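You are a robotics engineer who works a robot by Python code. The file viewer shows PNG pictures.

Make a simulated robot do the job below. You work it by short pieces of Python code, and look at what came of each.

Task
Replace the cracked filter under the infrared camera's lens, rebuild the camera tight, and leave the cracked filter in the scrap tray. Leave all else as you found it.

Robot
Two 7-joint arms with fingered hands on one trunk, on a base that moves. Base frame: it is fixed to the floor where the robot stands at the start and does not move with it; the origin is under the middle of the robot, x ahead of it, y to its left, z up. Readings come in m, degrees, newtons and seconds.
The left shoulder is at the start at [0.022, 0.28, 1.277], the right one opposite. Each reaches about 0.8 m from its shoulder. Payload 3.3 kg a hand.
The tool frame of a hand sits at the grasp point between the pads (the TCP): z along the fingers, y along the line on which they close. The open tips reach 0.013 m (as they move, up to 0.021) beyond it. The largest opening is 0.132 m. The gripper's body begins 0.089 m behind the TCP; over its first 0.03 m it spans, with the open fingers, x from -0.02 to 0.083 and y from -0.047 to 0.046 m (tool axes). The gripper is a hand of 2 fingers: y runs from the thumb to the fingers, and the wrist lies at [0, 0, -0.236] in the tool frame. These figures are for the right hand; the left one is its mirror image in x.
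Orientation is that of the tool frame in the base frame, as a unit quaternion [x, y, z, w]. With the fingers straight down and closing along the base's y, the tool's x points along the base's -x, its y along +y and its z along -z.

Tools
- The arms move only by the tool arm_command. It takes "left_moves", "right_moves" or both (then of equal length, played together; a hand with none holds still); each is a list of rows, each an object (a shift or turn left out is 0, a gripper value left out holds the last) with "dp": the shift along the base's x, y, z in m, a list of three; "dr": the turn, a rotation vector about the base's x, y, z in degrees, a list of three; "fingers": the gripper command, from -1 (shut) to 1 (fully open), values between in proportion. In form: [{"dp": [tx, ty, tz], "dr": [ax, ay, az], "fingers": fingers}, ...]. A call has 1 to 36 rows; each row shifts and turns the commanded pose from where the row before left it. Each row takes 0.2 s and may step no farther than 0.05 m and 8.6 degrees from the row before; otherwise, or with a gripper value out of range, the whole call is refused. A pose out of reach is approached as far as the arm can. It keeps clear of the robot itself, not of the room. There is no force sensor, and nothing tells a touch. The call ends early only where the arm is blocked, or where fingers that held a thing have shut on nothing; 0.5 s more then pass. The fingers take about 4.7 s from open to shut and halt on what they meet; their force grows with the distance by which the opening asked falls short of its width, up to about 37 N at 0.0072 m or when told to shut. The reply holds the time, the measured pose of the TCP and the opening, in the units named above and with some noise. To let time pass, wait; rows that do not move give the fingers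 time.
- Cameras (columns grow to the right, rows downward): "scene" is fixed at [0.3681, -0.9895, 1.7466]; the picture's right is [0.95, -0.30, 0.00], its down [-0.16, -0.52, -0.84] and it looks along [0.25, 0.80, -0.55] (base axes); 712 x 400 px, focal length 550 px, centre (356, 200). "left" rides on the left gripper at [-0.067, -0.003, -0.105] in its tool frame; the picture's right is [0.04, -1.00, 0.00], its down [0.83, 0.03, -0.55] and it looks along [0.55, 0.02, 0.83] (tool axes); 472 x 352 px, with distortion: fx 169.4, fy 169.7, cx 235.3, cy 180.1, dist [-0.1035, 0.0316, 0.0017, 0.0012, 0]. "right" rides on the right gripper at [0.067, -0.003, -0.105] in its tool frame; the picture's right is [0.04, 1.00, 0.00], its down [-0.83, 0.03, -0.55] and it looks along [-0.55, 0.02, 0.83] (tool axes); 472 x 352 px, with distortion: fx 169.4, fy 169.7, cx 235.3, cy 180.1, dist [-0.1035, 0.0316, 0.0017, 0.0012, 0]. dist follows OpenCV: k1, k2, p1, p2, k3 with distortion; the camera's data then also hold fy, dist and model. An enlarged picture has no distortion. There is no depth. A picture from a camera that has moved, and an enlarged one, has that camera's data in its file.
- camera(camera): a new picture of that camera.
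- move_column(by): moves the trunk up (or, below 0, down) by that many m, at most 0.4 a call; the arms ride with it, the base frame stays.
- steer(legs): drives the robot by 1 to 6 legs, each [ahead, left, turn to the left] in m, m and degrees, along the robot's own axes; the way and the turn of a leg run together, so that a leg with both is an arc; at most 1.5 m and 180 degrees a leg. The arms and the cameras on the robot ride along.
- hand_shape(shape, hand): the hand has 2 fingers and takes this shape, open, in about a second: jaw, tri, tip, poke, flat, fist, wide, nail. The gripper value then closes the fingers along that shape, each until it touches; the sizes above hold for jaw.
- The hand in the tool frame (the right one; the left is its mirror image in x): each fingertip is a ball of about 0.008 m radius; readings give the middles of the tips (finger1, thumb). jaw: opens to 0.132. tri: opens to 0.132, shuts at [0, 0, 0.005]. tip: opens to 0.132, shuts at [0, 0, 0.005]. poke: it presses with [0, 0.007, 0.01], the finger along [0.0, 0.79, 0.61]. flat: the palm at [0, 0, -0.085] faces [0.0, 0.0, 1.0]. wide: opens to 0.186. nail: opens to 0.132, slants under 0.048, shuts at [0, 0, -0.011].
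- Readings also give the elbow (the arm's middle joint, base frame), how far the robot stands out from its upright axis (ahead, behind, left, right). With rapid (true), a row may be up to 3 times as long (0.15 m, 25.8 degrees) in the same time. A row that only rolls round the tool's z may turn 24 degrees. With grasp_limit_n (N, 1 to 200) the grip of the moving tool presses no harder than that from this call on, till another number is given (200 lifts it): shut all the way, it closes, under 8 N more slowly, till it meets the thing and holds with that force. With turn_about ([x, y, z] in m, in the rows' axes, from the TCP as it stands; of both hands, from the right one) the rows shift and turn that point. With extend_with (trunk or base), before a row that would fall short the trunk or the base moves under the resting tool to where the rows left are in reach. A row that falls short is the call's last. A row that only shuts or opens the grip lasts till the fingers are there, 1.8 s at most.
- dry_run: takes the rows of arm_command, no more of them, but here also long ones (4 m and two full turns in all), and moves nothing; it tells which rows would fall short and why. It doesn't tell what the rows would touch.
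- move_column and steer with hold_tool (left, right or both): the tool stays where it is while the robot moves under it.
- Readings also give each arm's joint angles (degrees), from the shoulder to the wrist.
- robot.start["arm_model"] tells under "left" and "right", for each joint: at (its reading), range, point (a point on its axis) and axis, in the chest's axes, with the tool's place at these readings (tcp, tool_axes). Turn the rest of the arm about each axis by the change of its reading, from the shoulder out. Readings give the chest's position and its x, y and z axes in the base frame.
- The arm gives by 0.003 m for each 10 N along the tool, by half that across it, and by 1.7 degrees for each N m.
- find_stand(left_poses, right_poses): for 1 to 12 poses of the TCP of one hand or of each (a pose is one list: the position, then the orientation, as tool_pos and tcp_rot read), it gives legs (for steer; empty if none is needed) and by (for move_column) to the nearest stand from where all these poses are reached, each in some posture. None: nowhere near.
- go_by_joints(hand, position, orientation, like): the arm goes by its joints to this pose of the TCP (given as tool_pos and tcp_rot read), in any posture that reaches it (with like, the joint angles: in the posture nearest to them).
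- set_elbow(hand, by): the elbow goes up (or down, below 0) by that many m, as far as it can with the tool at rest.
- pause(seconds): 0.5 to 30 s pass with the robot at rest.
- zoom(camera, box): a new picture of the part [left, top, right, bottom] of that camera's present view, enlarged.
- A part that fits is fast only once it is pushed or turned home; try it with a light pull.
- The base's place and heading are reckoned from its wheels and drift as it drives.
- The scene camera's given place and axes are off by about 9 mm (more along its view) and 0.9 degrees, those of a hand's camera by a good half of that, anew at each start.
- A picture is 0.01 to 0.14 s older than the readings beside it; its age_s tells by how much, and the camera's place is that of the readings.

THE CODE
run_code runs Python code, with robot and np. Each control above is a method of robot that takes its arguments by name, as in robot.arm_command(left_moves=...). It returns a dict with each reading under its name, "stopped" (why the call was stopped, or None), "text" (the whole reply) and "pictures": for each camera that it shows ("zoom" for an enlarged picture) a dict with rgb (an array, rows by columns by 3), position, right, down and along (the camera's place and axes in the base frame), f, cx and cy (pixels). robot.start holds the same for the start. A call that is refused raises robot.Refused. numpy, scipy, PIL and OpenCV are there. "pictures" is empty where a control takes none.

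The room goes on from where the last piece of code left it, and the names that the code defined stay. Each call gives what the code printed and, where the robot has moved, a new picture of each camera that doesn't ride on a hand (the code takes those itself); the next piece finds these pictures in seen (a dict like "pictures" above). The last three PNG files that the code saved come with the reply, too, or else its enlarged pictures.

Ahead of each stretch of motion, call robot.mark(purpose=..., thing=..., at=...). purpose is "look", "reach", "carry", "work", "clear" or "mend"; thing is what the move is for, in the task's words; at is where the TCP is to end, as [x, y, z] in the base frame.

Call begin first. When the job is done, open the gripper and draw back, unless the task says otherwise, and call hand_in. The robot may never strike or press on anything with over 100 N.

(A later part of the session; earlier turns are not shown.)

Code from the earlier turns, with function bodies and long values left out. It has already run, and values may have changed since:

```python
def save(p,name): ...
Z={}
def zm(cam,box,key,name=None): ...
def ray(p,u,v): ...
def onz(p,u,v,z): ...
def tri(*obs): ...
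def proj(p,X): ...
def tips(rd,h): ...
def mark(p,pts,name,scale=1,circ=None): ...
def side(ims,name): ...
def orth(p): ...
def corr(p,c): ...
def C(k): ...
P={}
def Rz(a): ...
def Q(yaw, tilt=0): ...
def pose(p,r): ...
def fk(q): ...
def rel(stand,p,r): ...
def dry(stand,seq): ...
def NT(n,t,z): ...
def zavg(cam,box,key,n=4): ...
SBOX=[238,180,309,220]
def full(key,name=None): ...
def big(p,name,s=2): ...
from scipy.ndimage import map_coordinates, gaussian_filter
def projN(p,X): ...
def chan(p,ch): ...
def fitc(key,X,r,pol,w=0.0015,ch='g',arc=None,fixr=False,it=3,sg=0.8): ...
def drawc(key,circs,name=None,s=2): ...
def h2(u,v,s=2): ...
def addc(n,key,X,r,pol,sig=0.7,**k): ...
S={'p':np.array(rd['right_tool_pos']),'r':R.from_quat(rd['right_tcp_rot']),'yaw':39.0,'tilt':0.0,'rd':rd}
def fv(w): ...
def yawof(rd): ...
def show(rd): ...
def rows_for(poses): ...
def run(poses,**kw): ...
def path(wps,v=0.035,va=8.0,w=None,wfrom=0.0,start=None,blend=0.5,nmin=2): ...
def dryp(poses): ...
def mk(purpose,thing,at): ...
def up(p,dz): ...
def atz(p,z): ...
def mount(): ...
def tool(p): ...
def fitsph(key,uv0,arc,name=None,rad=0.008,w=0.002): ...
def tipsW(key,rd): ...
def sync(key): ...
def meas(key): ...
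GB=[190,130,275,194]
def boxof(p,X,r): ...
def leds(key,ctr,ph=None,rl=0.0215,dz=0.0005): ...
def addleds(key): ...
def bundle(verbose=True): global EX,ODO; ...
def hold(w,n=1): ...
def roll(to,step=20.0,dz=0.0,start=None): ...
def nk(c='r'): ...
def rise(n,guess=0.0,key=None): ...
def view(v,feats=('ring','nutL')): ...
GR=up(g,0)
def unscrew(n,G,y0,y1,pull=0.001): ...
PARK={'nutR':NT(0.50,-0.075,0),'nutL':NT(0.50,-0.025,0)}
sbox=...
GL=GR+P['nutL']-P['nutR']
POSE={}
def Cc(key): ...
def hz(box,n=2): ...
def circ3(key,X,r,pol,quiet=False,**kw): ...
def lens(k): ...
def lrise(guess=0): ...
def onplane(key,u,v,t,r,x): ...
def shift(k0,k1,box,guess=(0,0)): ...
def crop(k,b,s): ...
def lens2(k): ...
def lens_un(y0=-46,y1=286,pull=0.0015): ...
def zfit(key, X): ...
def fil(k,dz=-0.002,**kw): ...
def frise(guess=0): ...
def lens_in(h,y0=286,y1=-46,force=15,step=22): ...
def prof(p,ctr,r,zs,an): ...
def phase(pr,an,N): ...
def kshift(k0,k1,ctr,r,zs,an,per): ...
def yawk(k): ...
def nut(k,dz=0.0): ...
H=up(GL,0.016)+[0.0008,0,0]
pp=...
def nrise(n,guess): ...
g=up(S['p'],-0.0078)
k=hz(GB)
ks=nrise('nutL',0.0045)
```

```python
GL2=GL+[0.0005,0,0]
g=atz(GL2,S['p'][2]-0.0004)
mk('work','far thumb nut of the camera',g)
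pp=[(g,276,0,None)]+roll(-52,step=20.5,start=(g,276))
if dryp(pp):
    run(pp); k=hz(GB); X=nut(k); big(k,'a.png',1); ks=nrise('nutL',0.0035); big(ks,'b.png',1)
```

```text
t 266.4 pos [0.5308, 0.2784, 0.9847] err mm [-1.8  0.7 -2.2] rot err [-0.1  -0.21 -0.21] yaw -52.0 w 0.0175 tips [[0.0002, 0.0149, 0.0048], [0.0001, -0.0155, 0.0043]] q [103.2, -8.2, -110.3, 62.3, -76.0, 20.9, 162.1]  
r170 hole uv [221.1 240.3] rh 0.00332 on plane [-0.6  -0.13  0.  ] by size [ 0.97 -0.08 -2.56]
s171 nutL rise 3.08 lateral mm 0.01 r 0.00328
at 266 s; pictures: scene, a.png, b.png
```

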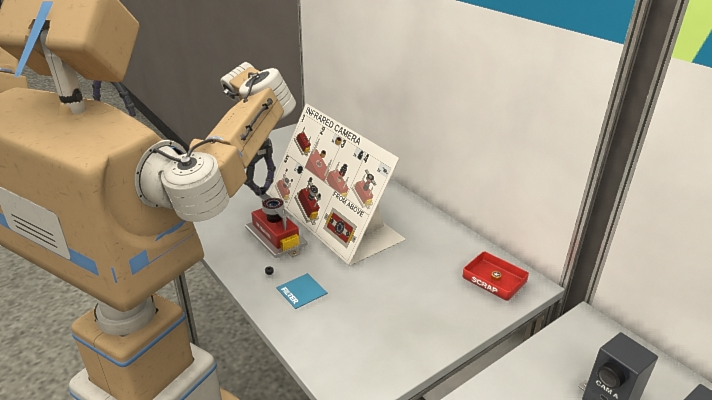

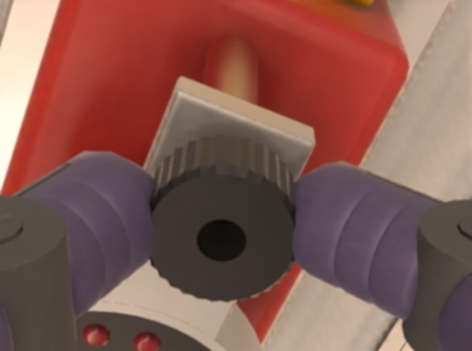

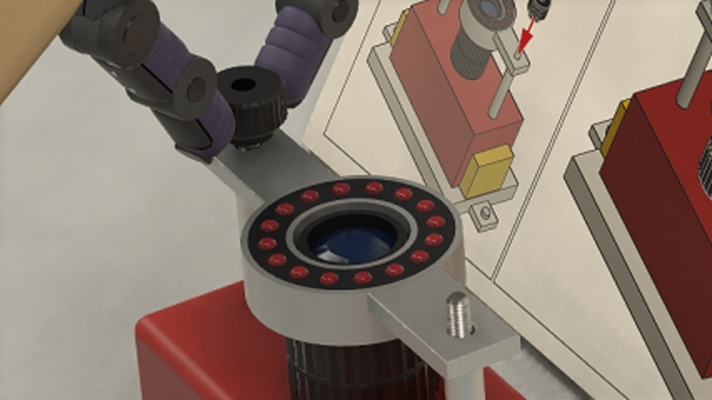

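```python
def nut_in(n,G,h,y0,y1,force=15,step=22):
    p=up(G,h+0.0002); h1=h-(y0-y1)/360*0.001; y=S['yaw']
    mk('work',('near' if n=='nutR' else 'far')+' thumb nut of the camera',up(G,h1))
    run(hold(0.033)+[(p,y+7,0,None)]+roll(y0,step=23.6,start=(p,y+7))+[(p,y0,0,0.0)],grasp_limit_n=force)
    q=up(G,h1+0.0002)
    run([(q,y0-7,0,None)]+roll(y1,step=step,start=(q,y0-7)))
    print('expected',h1*1000); k=hz(GB); nut(k); big(k,'a.png',1); k=nrise(n,h1); big(k,'b.png',1); return h1
h=0.00308
for i in range(3): h=nut_in('nutL',GL2,h,284,-52)
```

```text
t 271.7 pos [0.5316, 0.2774, 0.9866] err mm [-1.  -0.3 -1.8] rot err [-0.27  0.21 -0.19] yaw 284 w 0.0182 tips [[0.0003, 0.0176, 0.0055], [0.0001, -0.0155, 0.0043]] q [115.4, -11.9, -133.7, 72.9, -47.9, 36.6, -155.5]  
t 275.6 pos [0.531, 0.2785, 0.9857] err mm [-1.6  0.8 -1.8] rot err [-0.05 -0.36 -0.21] yaw -52.0 w 0.0176 tips [[-0.0002, 0.0155, 0.0043], [0.0001, -0.0155, 0.0043]] q [103.6, -8.0, -111.1, 63.1, -75.1, 21.4, 162.7]  
expected 2.1466666666666665
r172 hole uv [225.8 233.2] rh 0.00329 on plane [0.56 0.48 0.  ] by size [ 1.6   0.5  -1.73]
s173 nutL rise 2.16 lateral mm 0.02 r 0.00326
t 281.0 pos [0.5313, 0.2787, 0.9857] err mm [-1.3  1.  -1.8] rot err [-0.18  0.14 -0.35] yaw 284 w 0.0185 tips [[-0.0002, 0.0155, 0.0043], [0.0001, -0.0155, 0.0043]] q [115.0, -12.0, -133.5, 72.5, -48.5, 36.4, -155.9]  
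t 284.7 pos [0.5312, 0.2787, 0.9847] err mm [-1.4  1.  -1.9] rot err [-0.15 -0.31  0.15] yaw -52.0 w 0.0185 tips [[-0.0002, 0.0155, 0.0043], [0.0001, -0.0155, 0.0043]] q [102.5, -7.9, -109.2, 62.3, -76.9, 19.6, 161.4]  
expected 1.2133333333333332
r174 hole uv [224.5 233.3] rh 0.00328 on plane [0.53 0.29 0.  ] by size [ 1.25  0.31 -1.19]
s175 nutL rise 1.25 lateral mm 0.03 r 0.00328
t 290.9 pos [0.5305, 0.2768, 0.9848] err mm [-2.1 -0.9 -1.8] rot err [-0.27  0.21 -0.35] yaw 284 w 0.0171 tips [[-0.0005, 0.0177, 0.0042], [0.0002, -0.0152, 0.005]] q [115.0, -12.1, -134.2, 72.7, -47.4, 36.5, -155.4]  
t 294.5 pos [0.5309, 0.2771, 0.9845] err mm [-1.7 -0.6 -1.1] rot err [-0.51 -0.01 -0.1 ] yaw -52.0 w 0.0161 tips [[0.0005, 0.0165, 0.0049], [-0.0002, -0.0164, 0.0049]] q [104.1, -8.6, -112.7, 62.6, -74.1, 23.1, 162.9]  
expected 0.27999999999999986
r176 hole uv [227.3 230.4] rh 0.00326 on plane [1.   0.66 0.  ] by size [ 1.32  0.67 -0.54]
s177 nutL rise 0.33 lateral mm 0.03 r 0.0033
at 294 s; pictures: scene, a.png, b.png
```

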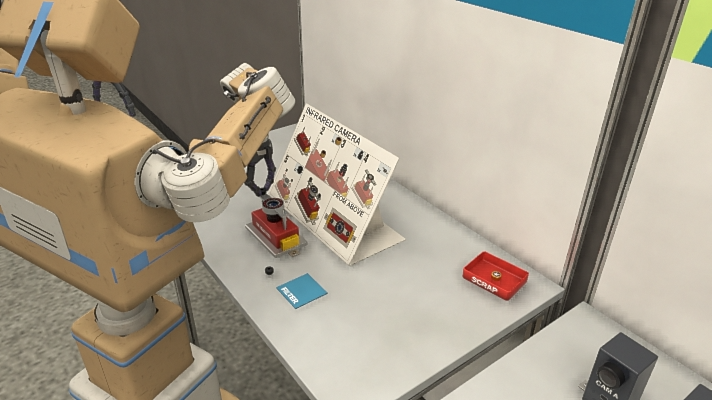

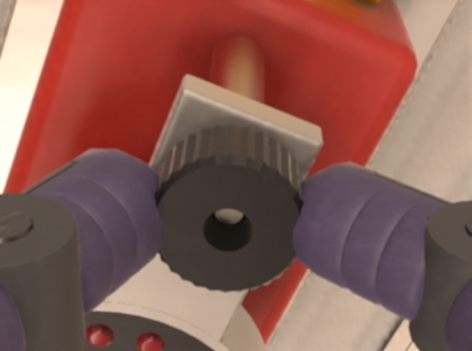

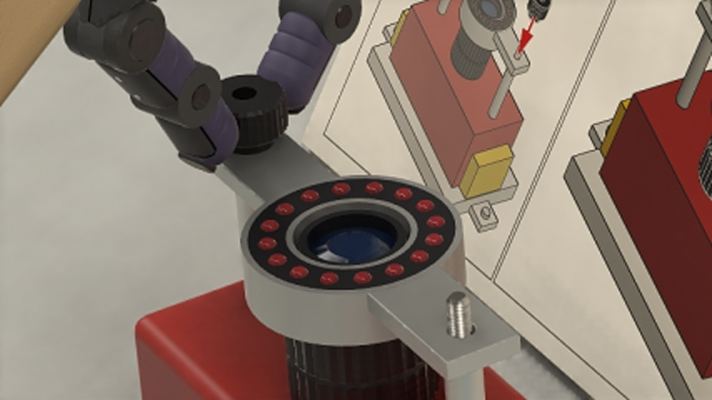

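```python
def nut_tight(n,G,left,end=104):
    p=up(G,0.0002); y=S['yaw']; y0=end+4+left/0.001*360+10
    mk('work',('near' if n=='nutR' else 'far')+' thumb nut of the camera',p)
    run(hold(0.033)+[(p,y+7,0,None)]+roll(y0,step=23.6,start=(p,y+7))+[(p,y0,0,0.0)],grasp_limit_n=26)
    k=hz(GB); nut(k)
    run(roll(end+22,step=16)+roll(end+4,step=6,start=(p,end+22))); k1=hz(GB); nut(k1); s1=nrise(n,0)
    run(roll(end,step=2)); k2=hz(GB); nut(k2); s2=nrise(n,0)
    print('knurl shift',kshift(s1,s2,P[n],0.011,P[n][2]-np.linspace(0.003,0.0095,10),np.arange(235,320,0.25),11))
    side([big(q,None,1) for q in(k,k1,k2)],'a.png')
    u,v=proj(C(s1),P[n]).astype(int); side([crop(q,(u-60,v-35,u+60,v+80),4) for q in('sref',s1,s2)],'c.png'); big(s2,'b.png',1); return s2
sL=nut_tight('nutL',GL+[0.0002,0.0003,0],0.00033)
```

```text
t 299.7 pos [0.5306, 0.2791, 0.9841] err mm [-1.7  1.1 -1.2] rot err [-0.41  0.04  0.17] yaw 236.8 w 0.0198 tips [[0.0, 0.0153, 0.0038], [-0.0001, -0.0157, 0.0033]] q [111.6, -11.0, -127.7, 69.4, -56.8, 33.4, -114.7]  
r178 hole uv [227.5 235.4] rh 0.00327 on plane [0.21 0.72 0.  ] by size [ 0.77  0.73 -0.93]
t 302.1 pos [0.5317, 0.2787, 0.9842] err mm [-0.6  0.7 -1.1] rot err [ 0.19 -0.13 -0.18] yaw 108.0 w 0.0193 tips [[0.0001, 0.015, 0.0041], [0.0001, -0.0155, 0.0046]] q [105.2, -8.3, -114.7, 64.8, -71.4, 24.0, 5.4]  
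r179 hole uv [223.2 232.5] rh 0.00328 on plane [0.64 0.12 0.  ] by size [ 1.39  0.14 -1.24]
s180 nutL rise -0.05 lateral mm 0.03 r 0.00329
t 302.8 pos [0.5319, 0.2789, 0.9841] err mm [-0.4  0.9 -1.2] rot err [-0.11  0.23 -0.03] yaw 104.0 w 0.0193 tips [[-0.0005, 0.0161, 0.0042], [-0.0004, -0.0147, 0.0039]] q [104.7, -8.5, -114.1, 63.6, -72.2, 24.0, 8.0]  
r181 hole uv [224.8 232.4] rh 0.00325 on plane [0.68 0.34 0.  ] by size [ 0.88  0.34 -0.33]
s182 nutL rise -0.06 lateral mm 0.03 r 0.00329
knurl shift (np.float64(-3.6), np.float64(0.97))
at 303 s; pictures: scene, a.png, c.png, b.png
```

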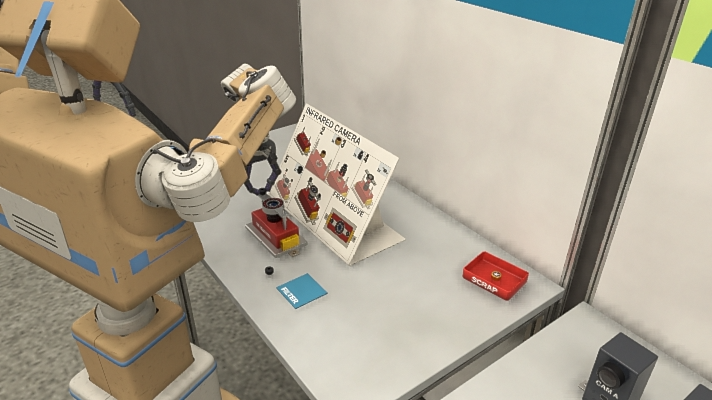

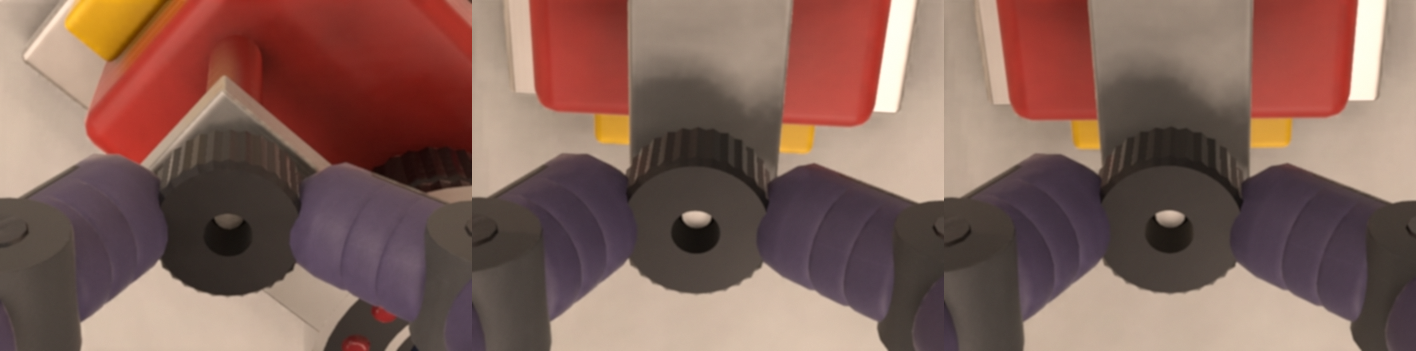

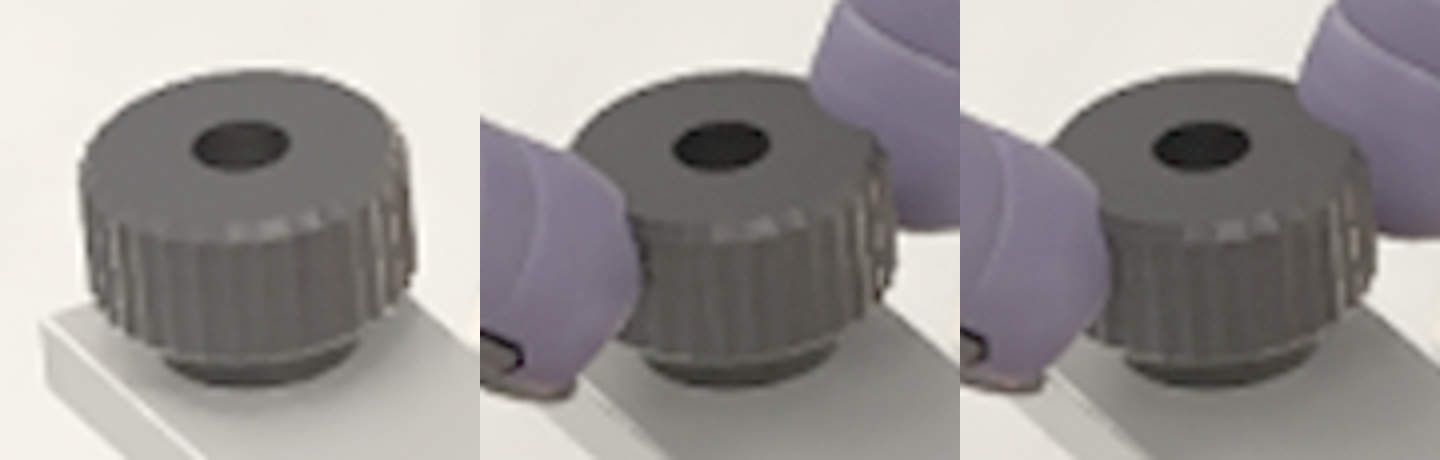

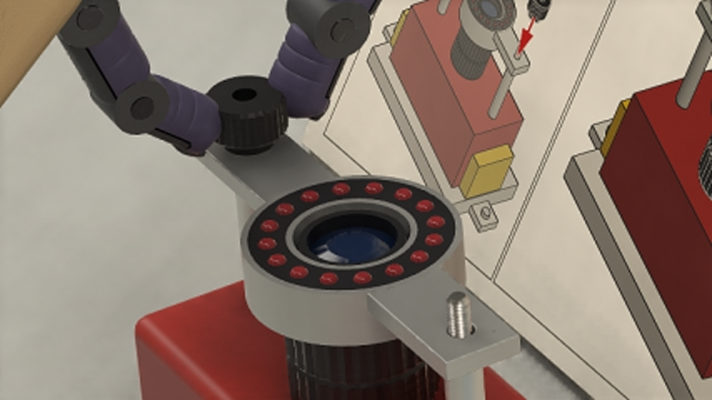

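```python
def edge_y(k,x0,x1,y0,y1):
    g=chan(Z[k],'g')[y0:y1,x0:x1]; a=g[:2].mean(0); b=g[-2:].mean(0); return (((g-b)/(a-b)).sum(0)).mean()+y0
for k in('sref','s7','s44','s47','s49','s169','s171','s173','s175','s177','s180','s182'):
    g=chan(Z[k],'g')[50:90,238:252].mean(1); j=50+np.argmin(np.diff(g)); print(k,round((edge_y('sref',238,252,70,81)-edge_y(k,238,252,j-4,j+7))/3.2,3))
print(edge_y('sref',238,252,70,81))
```

```text
sref 0.0
s7 -0.003
s44 -0.007
s47 0.921
s49 1.858
s169 3.964
s171 3.062
s173 2.146
s175 1.238
s177 0.305
s180 -0.042
s182 -0.066
75.62864888473712
at 303 s; pictures: none, as the robot has not moved
```

```python
def snug(n,s0,d=5):
    run(roll(S['yaw']-d,step=2.5)); k2=hz(GB); nut(k2); s2=nrise(n,0); big(s2,'b.png',1); big(k2,'a.png',1)
    a=prof(C(s0),P[n],0.011,P[n][2]-np.linspace(0.003,0.0095,10),np.arange(235,320,0.25))
    sh=kshift(s0,s2,P[n],0.011,P[n][2]-np.linspace(0.003,0.0095,10),np.arange(235,320,0.25),12); print('knurl shift',sh)
    return s2,sh[0]
sL,sh=snug('nutL',sL,4.5); print((edge_y('sref',238,252,70,81)-edge_y(sL,238,252,70,81))/3.2)
```

```text
t 303.5 pos [0.5318, 0.279, 0.984] err mm [-0.5  1.  -1.3] rot err [ 0.09 -0.07  0.32] yaw 99.5 w 0.0193 tips [[-0.0005, 0.0161, 0.0042], [-0.0005, -0.0163, 0.004]] q [104.3, -8.2, -113.1, 63.7, -73.0, 22.8, 12.0]  
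r183 hole uv [224.1 232.4] rh 0.00323 on plane [0.67 0.25 0.  ] by size [0.45 0.24 0.37]
s184 nutL rise -0.06 lateral mm 0.05 r 0.0033
knurl shift (np.float64(-3.8), np.float64(0.95))
-0.07601958607591719
at 303 s; pictures: scene, b.png, a.png
```

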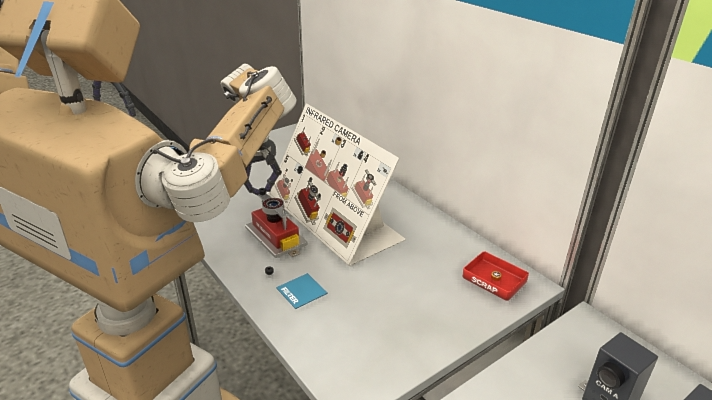

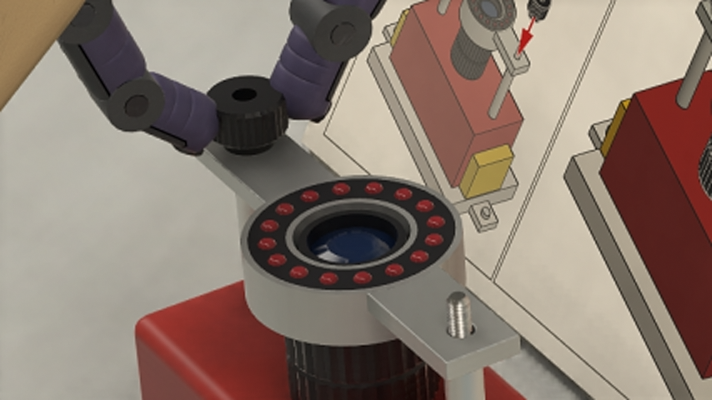

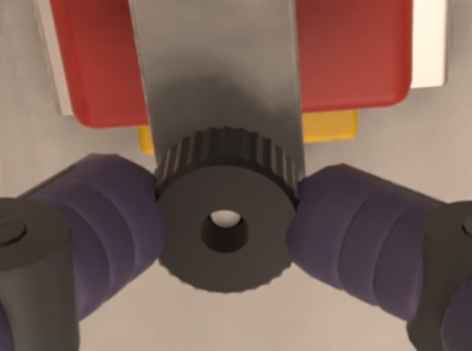

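```python
for i in range(2):
    sL,sh=snug('nutL',sL,4.5); print((edge_y('sref',238,252,70,81)-edge_y(sL,238,252,70,81))/3.2)
    if abs(sh)<1.5: break
```

```text
t 304.1 pos [0.5318, 0.2789, 0.9843] err mm [-0.5  0.9 -1. ] rot err [-0.1   0.4   0.27] yaw 95.0 w 0.0193 tips [[-0.0005, 0.0161, 0.0042], [-0.0005, -0.0163, 0.004]] q [103.8, -8.2, -112.2, 62.8, -74.1, 22.6, 15.5]  
r185 hole uv [223.7 231.4] rh 0.0032 on plane [0.82 0.19 0.  ] by size [-0.01  0.16  1.39]
s186 nutL rise -0.06 lateral mm 0.04 r 0.0033
knurl shift (np.float64(-4.0), np.float64(0.9))
-0.08163378373120533
t 304.7 pos [0.5318, 0.2789, 0.9842] err mm [-0.5  0.9 -1.1] rot err [-0.24  0.08  0.31] yaw 90.5 w 0.0193 tips [[-0.0005, 0.0161, 0.0042], [-0.0005, -0.0163, 0.004]] q [105.5, -8.8, -115.6, 64.1, -70.9, 25.3, 22.1]  
r187 hole uv [223.6 232. ] rh 0.0032 on plane [0.73 0.17 0.  ] by size [-0.16  0.14  1.47]
s188 nutL rise -0.08 lateral mm 0.05 r 0.0033
knurl shift (np.float64(-4.1), np.float64(0.95))
-0.09758273709066234
at 305 s; pictures: scene, b.png, a.png
```

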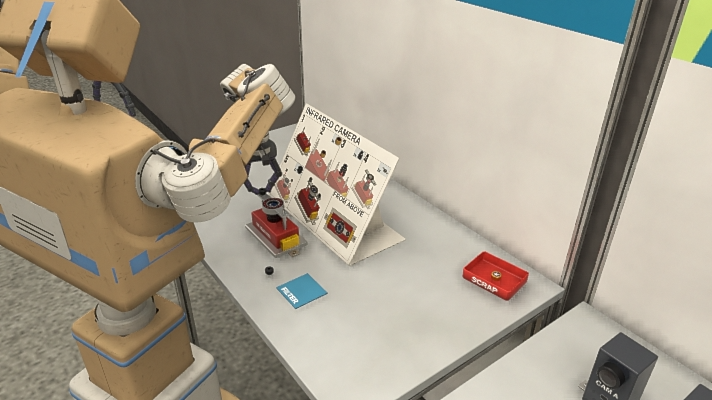

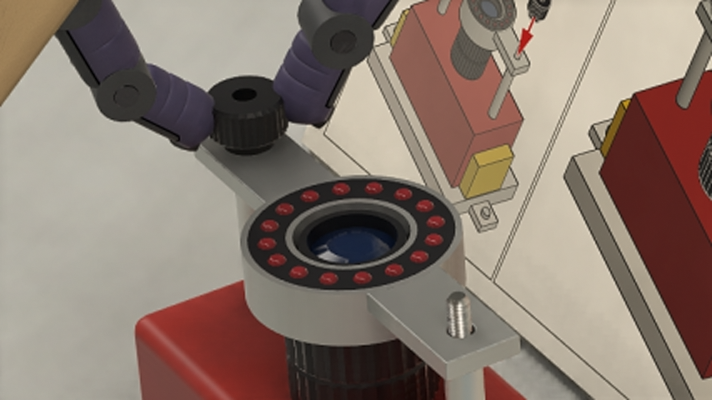

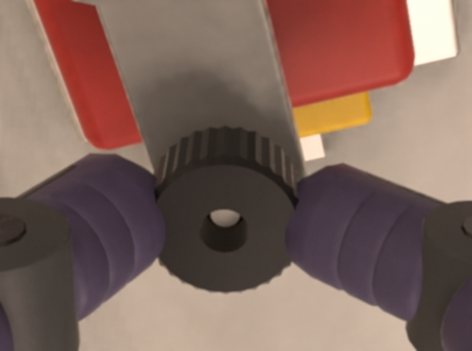

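```python
for k in('s7','s44','s55','s160','s165','s167','s169','s171','s173','s175','s177','s180','s182','s184','s186','s188'):
    print(k,'ring',shift('sref',k,(250,225,420,292))[:2],'near end',shift('sref',k,(425,345,515,378))[:2],'far end',shift('sref',k,(205,160,245,200))[:2])
k=nk('s'); zavg('scene',[254,184,272,199],k,8); big(k,'a.png',1)
print(S['rd']['text'])
```

```text
s7 ring [0.16 0.02] near end [0.68 0.83] far end [1.87 1.54]
s44 ring [ 0.19 -0.05] near end [ 0.2  -0.33] far end [3.46 3.09]
s55 ring [ 0.26 -0.07] near end [ 0.16 -0.38] far end [ 0.34 -0.06]
s160 ring [1.53 0.79] near end [2.14 0.35] far end [2.16 1.57]
s165 ring [0.31 1.11] near end [1.39 0.39] far end [1.35 3.51]
s167 ring [0.3  1.11] near end [1.4  0.41] far end [0.84 3.1 ]
s169 ring [0.3 1.1] near end [1.42 0.44] far end [1.3  3.68]
s171 ring [0.31 1.11] near end [1.54 0.62] far end [1.2 3.6]
s173 ring [0.31 1.12] near end [1.53 0.61] far end [1.78 4.38]
s175 ring [0.31 1.11] near end [1.55 0.63] far end [2.38 5.18]
s177 ring [0.31 1.11] near end [1.56 0.63] far end [ 6.96 11.62]
s180 ring [0.17 1.23] near end [1.21 0.56] far end [ 8.63 12.86]
s182 ring [0.14 1.24] near end [1.17 0.57] far end [ 8.42 12.6 ]
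s184 ring [0.12 1.24] near end [1.18 0.58] far end [ 8.28 12.21]
s186 ring [0.09 1.25] near end [1.12 0.58] far end [ 7.88 12.03]
s188 ring [0.03 1.29] near end [1.05 0.58] far end [ 7.45 11.45]
clock: 304.7
left_tool_pos: [0.1882, 0.6133, 1.1332]
left_tcp_rot: [-0.333, 0.943, 0.0, 0.001]
left_gripper_width: 0.1319
left_shape: jaw
left_fingertips: [[-0.0005, 0.0744, 0.0047], [0.0006, -0.075, 0.0049]]
left_joint angles: [-25.6, 145.2, 18.2, 99.0, -59.1, 43.3, -136.1]
left_elbow: [0.0051, 0.4821, 1.4794]
right_tool_pos: [0.5318, 0.2789, 0.9842]
right_tcp_rot: [0.712, -0.702, 0.001, 0.002]
right_gripper_width: 0.0193
right_shape: jaw
right_fingertips: [[-0.0005, 0.0161, 0.0042], [-0.0005, -0.0163, 0.004]]
right_joint angles: [105.5, -8.8, -115.6, 64.1, -70.9, 25.3, 22.1]
right_elbow: [0.5243, 0.0733, 1.3329]
right joints allow a turn about the tool's z of: [160.0, -140.0]
trunk travel left (down, up): [-0.553, 0.208]
robot x, y, heading: [0.1599, 0.0505, 38.9]
stands out: [0.49, 0.308, 0.513, 0.338]
chest position: [0.1644, 0.0512, 1.2707]
chest axes: [[0.7774, 0.6289, -0.0145], [-0.629, 0.7774, -0.001], [0.0107, 0.0099, 0.9999]]
at 305 s; pictures: a.png
```

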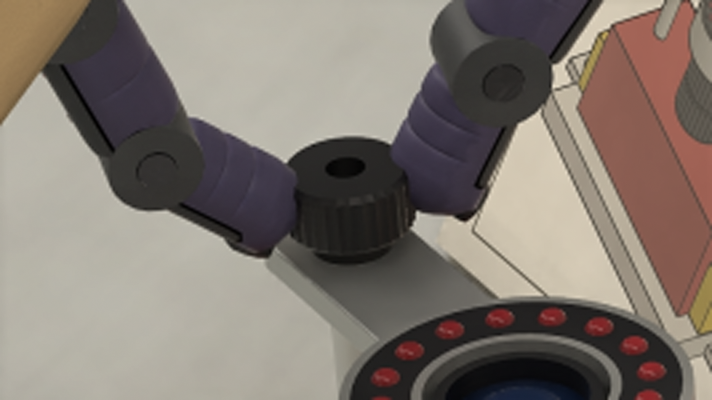

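```python
for i in range(3):
    sL,sh=snug('nutL',sL,5); print((edge_y('sref',238,252,70,81)-edge_y(sL,238,252,70,81))/3.2, shift('sref',sL,(250,225,420,292))[:2])
    if abs(sh)<2.5: break
```

```text
t 305.3 pos [0.5318, 0.2789, 0.9841] err mm [-0.5  0.9 -1.2] rot err [-0.09 -0.24  0.04] yaw 85.5 w 0.0193 tips [[-0.0005, 0.0161, 0.0042], [-0.0005, -0.0163, 0.004]] q [105.0, -8.5, -114.3, 64.3, -72.0, 23.8, 26.9]  
r190 hole uv [222.8 233. ] rh 0.00315 on plane [0.57 0.07 0.  ] by size [-1.24  0.02  3.  ]
s191 nutL rise -0.08 lateral mm 0.05 r 0.0033
knurl shift (np.float64(-4.4), np.float64(0.92))
-0.11580503576769541 [-0.01  1.31]
t 305.9 pos [0.5319, 0.2788, 0.9841] err mm [-0.4  0.8 -1.2] rot err [-0.24  0.1   0.42] yaw 80.5 w 0.0193 tips [[-0.0005, 0.0161, 0.0042], [-0.0005, -0.0163, 0.004]] q [104.4, -8.5, -113.5, 63.2, -73.0, 23.5, 30.5]  
r192 hole uv [224.  233.3] rh 0.0031 on plane [0.52 0.23 0.  ] by size [-2.43  0.15  4.9 ]
s193 nutL rise -0.09 lateral mm 0.06 r 0.0033
knurl shift (np.float64(-4.4), np.float64(0.93))
-0.12283046443648082 [-0.07  1.32]
t 306.8 pos [0.5319, 0.279, 0.9839] err mm [-0.4  1.  -1.4] rot err [-0.09 -0.07 -0.04] yaw 75.5 w 0.0193 tips [[-0.0005, 0.0161, 0.0042], [-0.0005, -0.0163, 0.004]] q [105.0, -8.7, -114.9, 63.7, -71.6, 24.5, 36.7]  
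r194 hole uv [223.4 233. ] rh 0.00309 on plane [0.57 0.15 0.  ] by size [-2.49  0.06  5.09]
s195 nutL rise -0.1 lateral mm 0.06 r 0.0033
knurl shift (np.float64(-4.8), np.float64(0.91))
-0.12822547123683137 [-0.13  1.36]
at 307 s; pictures: scene, b.png, a.png
```

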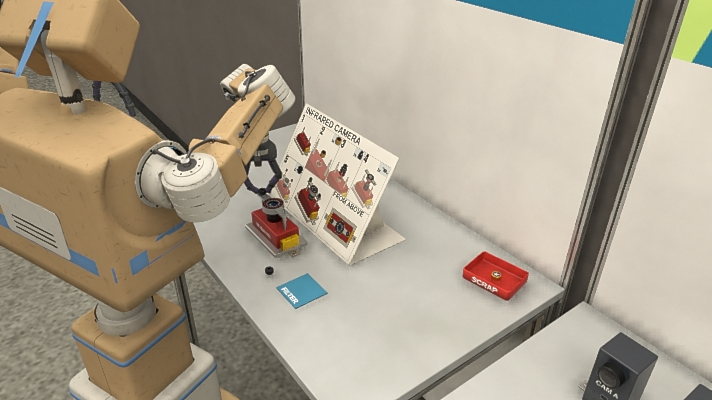

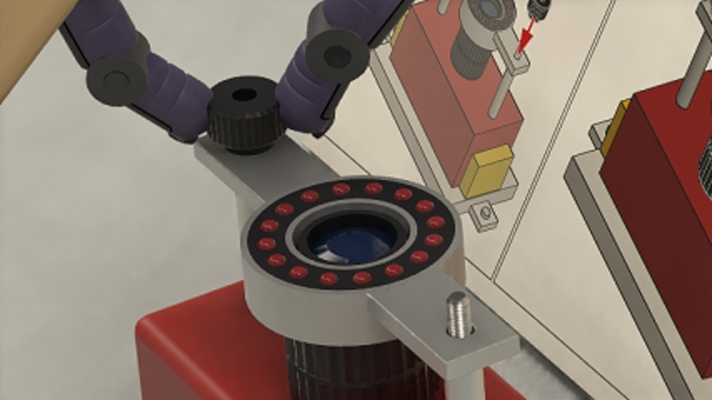

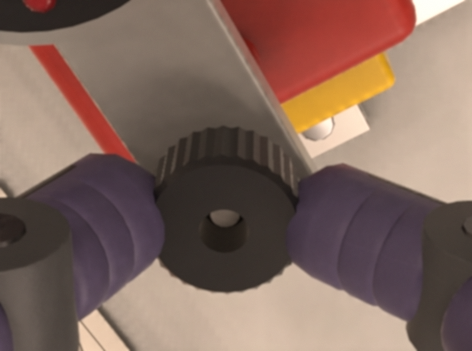

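```python
def teeth(k):
    y=yawk(k); p=Cc(k); t,rr=POSE[k]
    X,r,_,_=fitc(p,t,0.0032,1,w=0.0022,it=5,arc=np.r_[-115:116:4]+y)
    a=np.arange(-50,50,0.25); ar=np.radians(a+y); rs=np.linspace(0.0088,0.0118,61); g=chan(p,'g')
    uv=projN(p,X+rs[None,:,None]*np.stack([np.cos(ar),np.sin(ar),0*ar],1)[:,None,:]); pr=map_coordinates(g,[uv[...,1],uv[...,0]],order=3)
    e=((pr[:,-4:].mean(1,keepdims=True)-pr)/(pr[:,-4:].mean(1,keepdims=True)-pr[:,:4].mean(1,keepdims=True))).sum(1); e=e-np.polyval(np.polyfit(a,e,4),a)
    c={N:(e*np.hanning(len(e))*np.exp(1j*N*np.radians(a))).sum() for N in range(24,44)}; N=max(c,key=lambda n:abs(c[n]))
    return N,round(np.degrees(np.angle(c[32]))/32,2),round(abs(c[32]),1)
for k in('r178','r179','r181','r183','r185','r187','r190','r192','r194'): print(k,round(yawk(k),1),teeth(k))
print('free turning');
for k in('r163','r164','r166','r168','r170'): print(k,round(yawk(k),1),teeth(k))
print('first loosening')
POSE['r10']=(GR,Q(-40));POSE['r11']=(GR,Q(82));POSE['r12']=(GR,Q(282));POSE['r48']=(GL,Q(278))
for k in('r8','r10','r11','r12','r45','r48'): print(k,round(yawk(k),1),teeth(k))
```

```text
r178 -123.2 (30, np.float64(1.36), np.float64(105.6))
r179 108.0 (30, np.float64(1.71), np.float64(104.1))
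r181 104.0 (30, np.float64(2.09), np.float64(115.3))
r183 99.5 (30, np.float64(2.21), np.float64(102.6))
r185 95.0 (30, np.float64(2.53), np.float64(86.8))
r187 90.5 (30, np.float64(2.78), np.float64(117.0))
r190 85.5 (30, np.float64(3.28), np.float64(93.8))
r192 80.5 (29, np.float64(3.35), np.float64(85.4))
r194 75.5 (30, np.float64(4.24), np.float64(87.6))
free turning
r163 107.0 (31, np.float64(4.7), np.float64(83.6))
r164 -78.0 (25, np.float64(-3.34), np.float64(23313.0))
r166 -78.0 (24, np.float64(1.18), np.float64(16073.2))
r168 -78.0 (30, np.float64(4.77), np.float64(206.6))
r170 -52.0 (35, np.float64(3.03), np.float64(214.3))
first loosening
r8 -40.0 (29, np.float64(1.88), np.float64(47.3))
r10 -40.0 (29, np.float64(1.44), np.float64(79.4))
r11 82.0 (24, np.float64(-1.82), np.float64(3193.4))
r12 -78.0 (30, np.float64(5.21), np.float64(144.9))
r45 -50.0 (24, np.float64(-3.22), np.float64(1382.1))
r48 -82.0 (32, np.float64(2.86), np.float64(690.6))
at 307 s; pictures: none, as the robot has not moved
```

```python
def tphase(k):
    y=yawk(k); p=Cc(k); t,rr=POSE[k]
    X,r,_,_=fitc(p,t,0.0032,1,w=0.003,it=6,arc=np.r_[-115:116:4]+y,fixr=True)
    a=np.arange(-50,50,0.25); ar=np.radians(a+y); rs=np.linspace(0.0088,0.0118,61); g=chan(p,'g')
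    uv=projN(p,X+rs[None,:,None]*np.stack([np.cos(ar),np.sin(ar),0*ar],1)[:,None,:]); pr=map_coordinates(g,[uv[...,1],uv[...,0]],order=3)
    e=((pr[:,-4:].mean(1,keepdims=True)-pr)/(pr[:,-4:].mean(1,keepdims=True)-pr[:,:4].mean(1,keepdims=True))).sum(1); e=e-np.polyval(np.polyfit(a,e,4),a)
    return np.degrees(np.angle((e*np.hanning(len(e))*np.exp(30j*np.radians(a))).sum()))/30
ph=tphase('r194')
for i in range(3):
    run(roll(S['yaw']-9,step=4.5)); k=hz(GB); nut(k); p2=tphase(k); slip=(p2-ph+1.5)%12-1.5; ph=p2
    sL=nrise('nutL',0); print('slip',round(slip,1),'height',(edge_y('sref',238,252,70,81)-edge_y(sL,238,252,70,81))/3.2, shift('sref',sL,(250,225,420,292))[:2]); big(k,'a.png',1); big(sL,'b.png',1)
    if slip>4: break
```

```text
t 307.7 pos [0.532, 0.2786, 0.9841] err mm [-0.3  0.6 -1.2] rot err [0.   0.   0.24] yaw 66.5 w 0.0187 tips [[-0.0005, 0.0161, 0.0042], [-0.0005, -0.0163, 0.004]] q [105.2, -8.4, -115.1, 64.6, -71.0, 24.4, 46.3]  
r196 hole uv [224.1 234.1] rh 0.00303 on plane [0.41 0.26 0.  ] by size [-4.02  0.14  7.32]
s197 nutL rise -0.13 lateral mm 0.05 r 0.00331
slip 0.9 height -0.1502206684356322 [-0.23  1.41]
t 308.4 pos [0.532, 0.2788, 0.9846] err mm [-0.3  0.8 -0.7] rot err [ 0.27 -0.25  0.24] yaw 57.5 w 0.0185 tips [[-0.0003, 0.0161, 0.0045], [-0.0005, -0.0163, 0.004]] q [104.4, -7.9, -112.9, 64.3, -73.0, 22.5, 54.3]  
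r198 hole uv [223.6 231.5] rh 0.003 on plane [0.81 0.17 0.  ] by size [-4.33  0.03  8.57]
s199 nutL rise -0.13 lateral mm 0.05 r 0.00331
slip 2.3 height -0.14941421576431413 [-0.33  1.48]
t 309.3 pos [0.5342, 0.2801, 0.983] err mm [ 1.9  2.1 -2.3] rot err [-0.1  -0.05  0.17] yaw 48.5 w 0.0178 tips [[0.0, 0.0148, 0.0037], [-0.0005, -0.0163, 0.004]] q [105.3, -8.5, -114.8, 64.3, -71.4, 24.2, 64.1]  
r200 hole uv [222.1 223.6] rh 0.00867 on plane [ 2.03 -0.07  0.  ] by size [ 41.04   1.16 -66.24]
s201 nutL rise -0.14 lateral mm 0.03 r 0.0033
slip -1.0 height -0.15399599970971511 [-0.23  1.5 ]
at 309 s; pictures: scene, a.png, b.png
```

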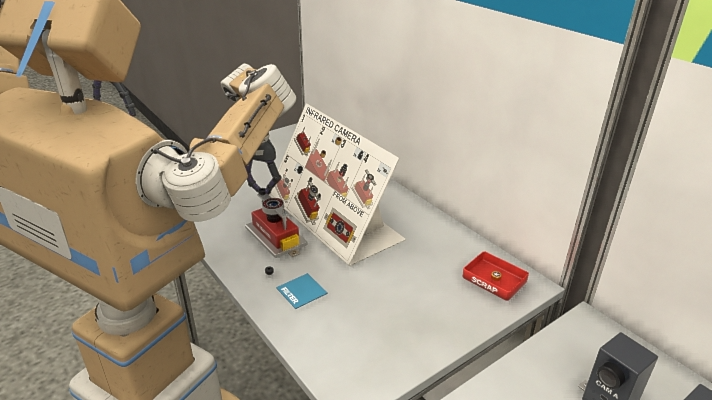

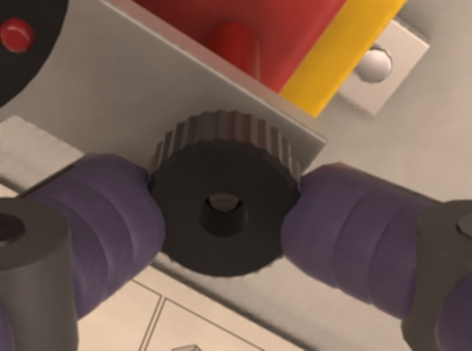

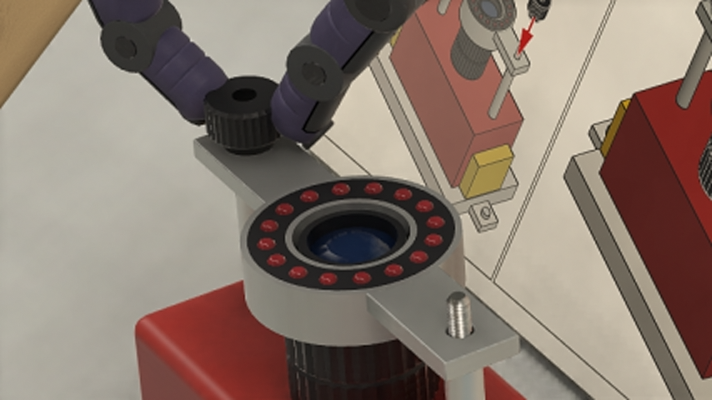

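```python
mk('clear','far thumb nut of the camera',up(S['p'],0.03))
run(hold(0.037))
sL=nrise('nutL',0); print('height',(edge_y('sref',238,252,70,81)-edge_y(sL,238,252,70,81))/3.2); big(sL,'b.png',1)
e0=edge_y('slens',350,364,104,113)
for k in('slens','s75','s77','s79','s83','s85','s87','s89','s125','s127','s129','s131','s134','s136','s138','s141'):
    g=chan(Z[k],'g')[90:120,345:360].mean(1); j=90+np.argmin(np.diff(g)); e=edge_y(k,345,360,j-4,j+6)
    if k=='slens': e0=e
    print(k,round((e0-e)/3.2,3),shift('slens',k,(365,180,408,206),(0,e-e0))[:2]/-3.2)
```

```text
t 310.4 pos [0.5305, 0.2795, 0.9843] err mm [-1.8  1.5 -1. ] rot err [-0.15  0.06 -0.09] yaw 48.5 w 0.0387 tips [[-0.0005, 0.0259, 0.0049], [0.001, -0.0284, 0.0048]] q [105.3, -8.6, -114.7, 64.2, -71.6, 24.5, 64.1]  
s202 nutL rise -0.02 lateral mm 0.04 r 0.00329
height -0.034031228055710905
slens 0.0 [-0. -0.]
s75 0.014 [ 0.0531 -0.0219]
s77 0.011 [ 0.0656 -0.0219]
s79 0.025 [ 0.0844 -0.025 ]
s83 0.1 [0.0719 0.0781]
s85 0.893 [0.0719 0.8281]
s87 1.464 [0.1812 1.55  ]
s89 2.224 [0.3187 2.2344]
s125 2.382 [0.2406 2.3906]
s127 1.577 [0.1969 1.6281]
s129 0.932 [0.0844 0.9281]
s131 0.188 [0.1406 0.1312]
s134 0.011 [ 0.0406 -0.0312]
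s136 -0.0 [0.0469 0.0031]
s138 0.001 [ 0.0562 -0.0031]
s141 -0.023 [-0.      0.0031]
at 310 s; pictures: scene, b.png
```

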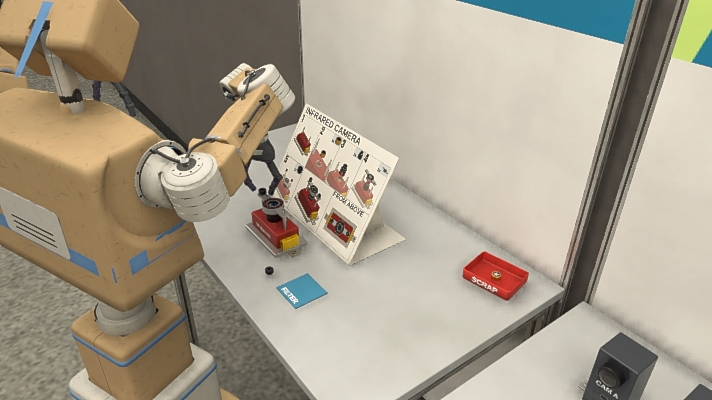

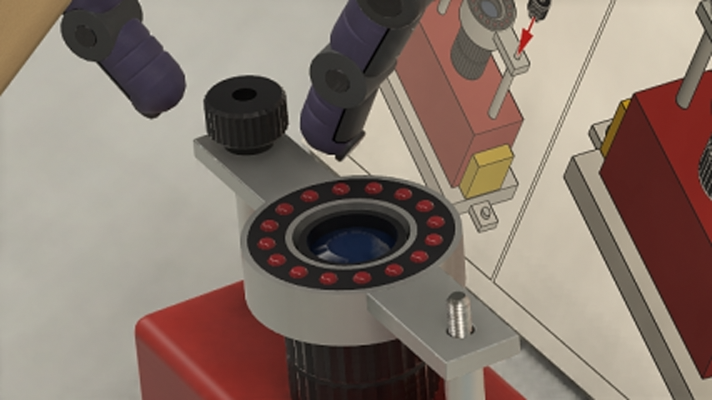

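```python
g=up(PARK['nutR'],0.0003)+[-0.0004,-0.0002,0]
pp=path([(up(S['p'],0.025),52),(NT(0.52,-0.02,1.0),95),(up(g,0.03),107),(g,107)],v=[0.014,0.03,0.03,0.012],w=0.036,blend=0.7)
if dryp(pp):
    mk('reach','near thumb nut of the camera',g); run(pp)
    k=hz(GB); X=nut(k); drawc(Cc(k),[(X,0.0032),(X,0.0108)],'a.png',1); ks=nk('s'); zavg('scene',sbox(g),ks,2); big(ks,'b.png',1)
```

```text
t 313.8 pos [0.4976, 0.0746, 0.8768] err mm [-1.9 -0.5 -0.7] rot err [ 0.07  0.09 -0.01] yaw 107.0 w 0.0353 tips [[-0.0005, 0.0259, 0.0049], [0.0009, -0.0267, 0.0048]] q [96.9, 21.0, -123.1, 122.5, -60.2, -10.9, 28.7]  
r203 hole uv [218.7 235.4] rh 0.0032 on plane [ 0.16 -0.47  0.  ] by size [-0.64 -0.5   1.31]
at 314 s; pictures: scene, a.png, b.png
```

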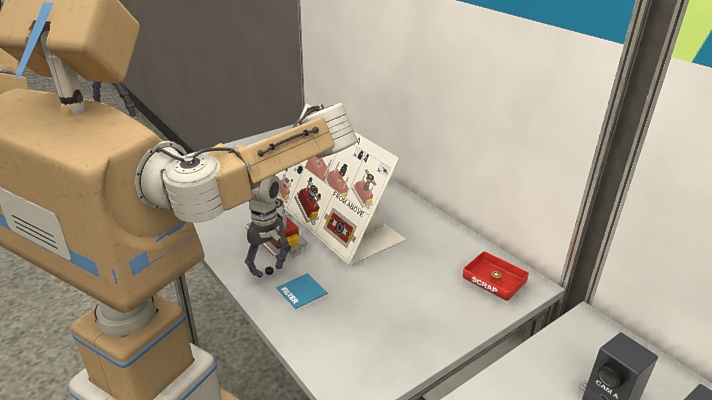

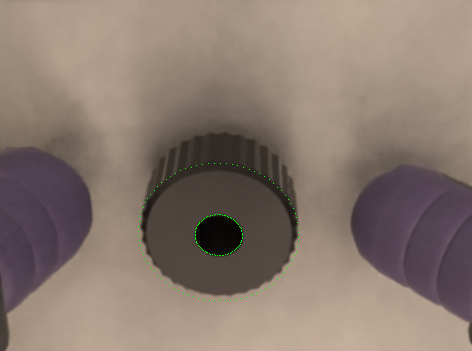

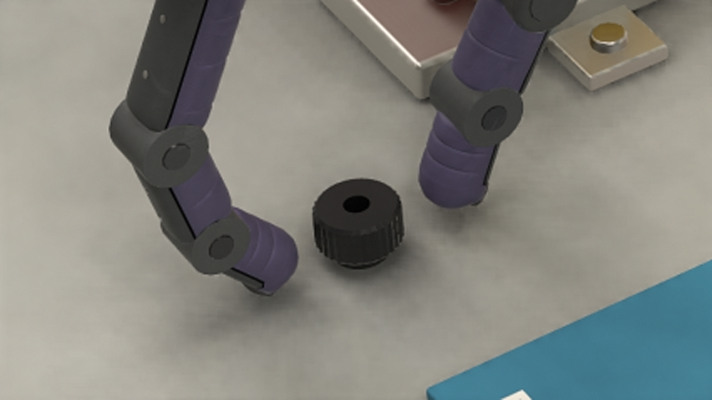

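```python
g=S['p']+S['r'].apply([-0.0003,-0.0004,0.0004])
run([(g,107,0,0.030),(g,107,0,0.0)],grasp_limit_n=15)
k=hz(GB); nut(k)
H=up(GR,0.016)+[0.0012,0,0]
pp=path([(up(g,0.015),107),(NT(0.505,-0.07,0.995),200),(up(H,0.025),282),(H,286)],v=[0.01,0.03,0.028,0.008],va=17,blend=0.7)
if dryp(pp):
    mk('carry','near thumb nut of the camera',GR); run(pp,rapid=True)
    k=hz(GB); X=nut(k); drawc(Cc(k),[(X,0.0032),(up(X,-0.031),0.003)],'a.png',2); nrise('nutR',0.016)
```

```text
t 315.9 pos [0.4986, 0.0768, 0.8765] err mm [-1.2  1.3 -0.6] rot err [ 0.07  0.09 -0.01] yaw 107 w 0.0204 tips [[0.0004, 0.0139, 0.0041], [0.0002, -0.0179, 0.0045]] q [96.8, 21.0, -123.1, 122.2, -60.2, -10.9, 28.6]  
r205 hole uv [211.6 233.5] rh 0.00321 on plane [ 0.41 -1.44  0.  ] by size [-0.16 -1.47  0.95]
t 319.5 pos [0.5641, 0.1725, 1.0007] err mm [-2.2  2.  -0.4] rot err [-0.46 -0.23 -0.15] yaw 286.0 w 0.0203 tips [[0.0004, 0.0139, 0.0041], [0.0002, -0.0179, 0.0045]] q [120.1, 10.5, -127.8, 100.4, -54.1, 23.0, -159.5]  
r206 hole uv [211.4 232. ] rh 0.00321 on plane [ 0.65 -1.47  0.  ] by size [ 0.04 -1.5   1.  ]
s207 nutR rise 17.42 lateral mm 0.62 r 0.0042
at 319 s; pictures: scene, a.png, b.png
```

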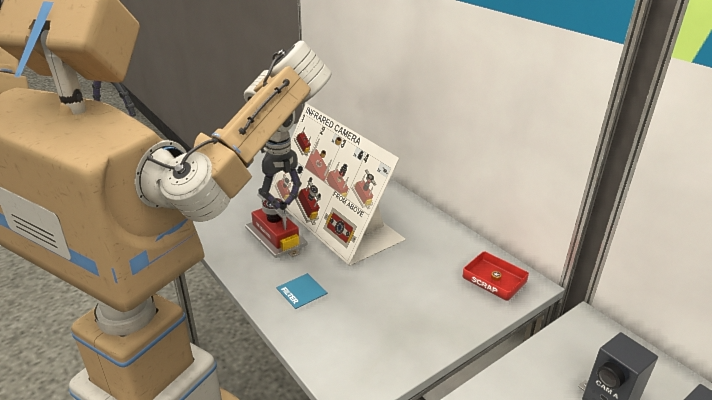

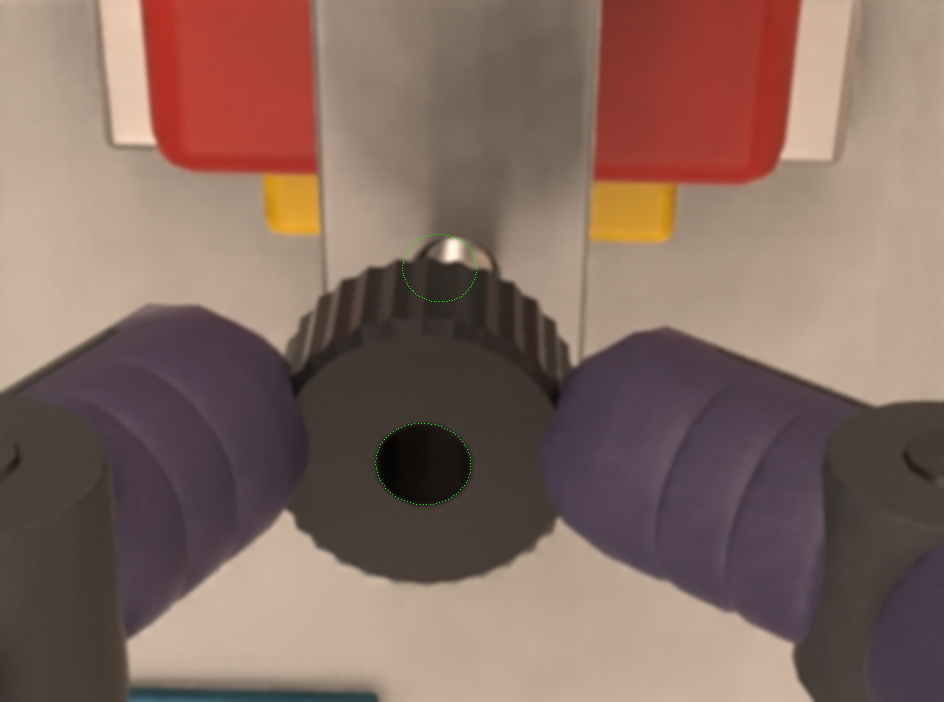

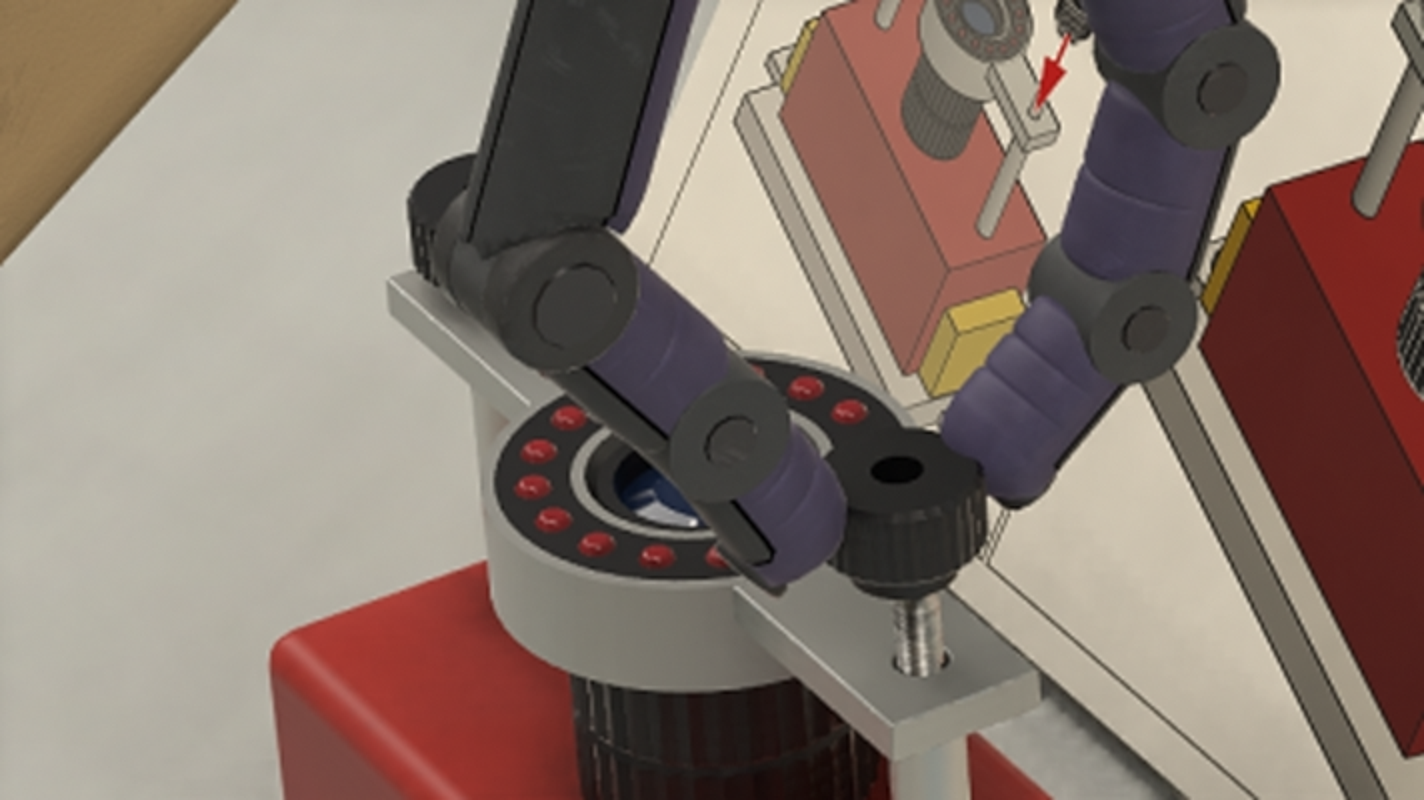

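```python
nrise('nutR',0.0137)
g=S['p']+S['r'].apply([0.0005,0.0012,0.003])
run(path([(g,286)],v=0.003))
k=hz(GB); X=nut(k); big(k,'a.png',1); nrise('nutR',0.0113)
for ref in('r35','r37','r39','r206'): print(ref,shift(ref,k,(285,80,355,140),(0,0))[:2])
side([big(q,None,1) for q in('r35',k,'r39')],'a.png')
```

```text
s208 nutR rise 13.63 lateral mm -1.19 r 0.00329
t 320.3 pos [0.5639, 0.1729, 0.9959] err mm [-3.4  1.6 -2.2] rot err [-0.23 -0.11 -0.06] yaw 286.0 w 0.0203 tips [[0.0004, 0.0139, 0.0041], [0.0002, -0.0179, 0.0045]] q [119.6, 10.3, -128.0, 100.0, -53.9, 22.7, -159.6]  
r209 hole uv [211.4 232. ] rh 0.00321 on plane [ 0.65 -1.47  0.  ] by size [-0.02 -1.51  1.11]
s210 nutR rise 11.28 lateral mm -1.13 r 0.00328
r35 [-11.49 -10.56]
r37 [-10.08  -9.52]
r39 [ 0.78 -0.63]
r206 [-2.93 10.66]
at 320 s; pictures: scene, b.png, a.png
```

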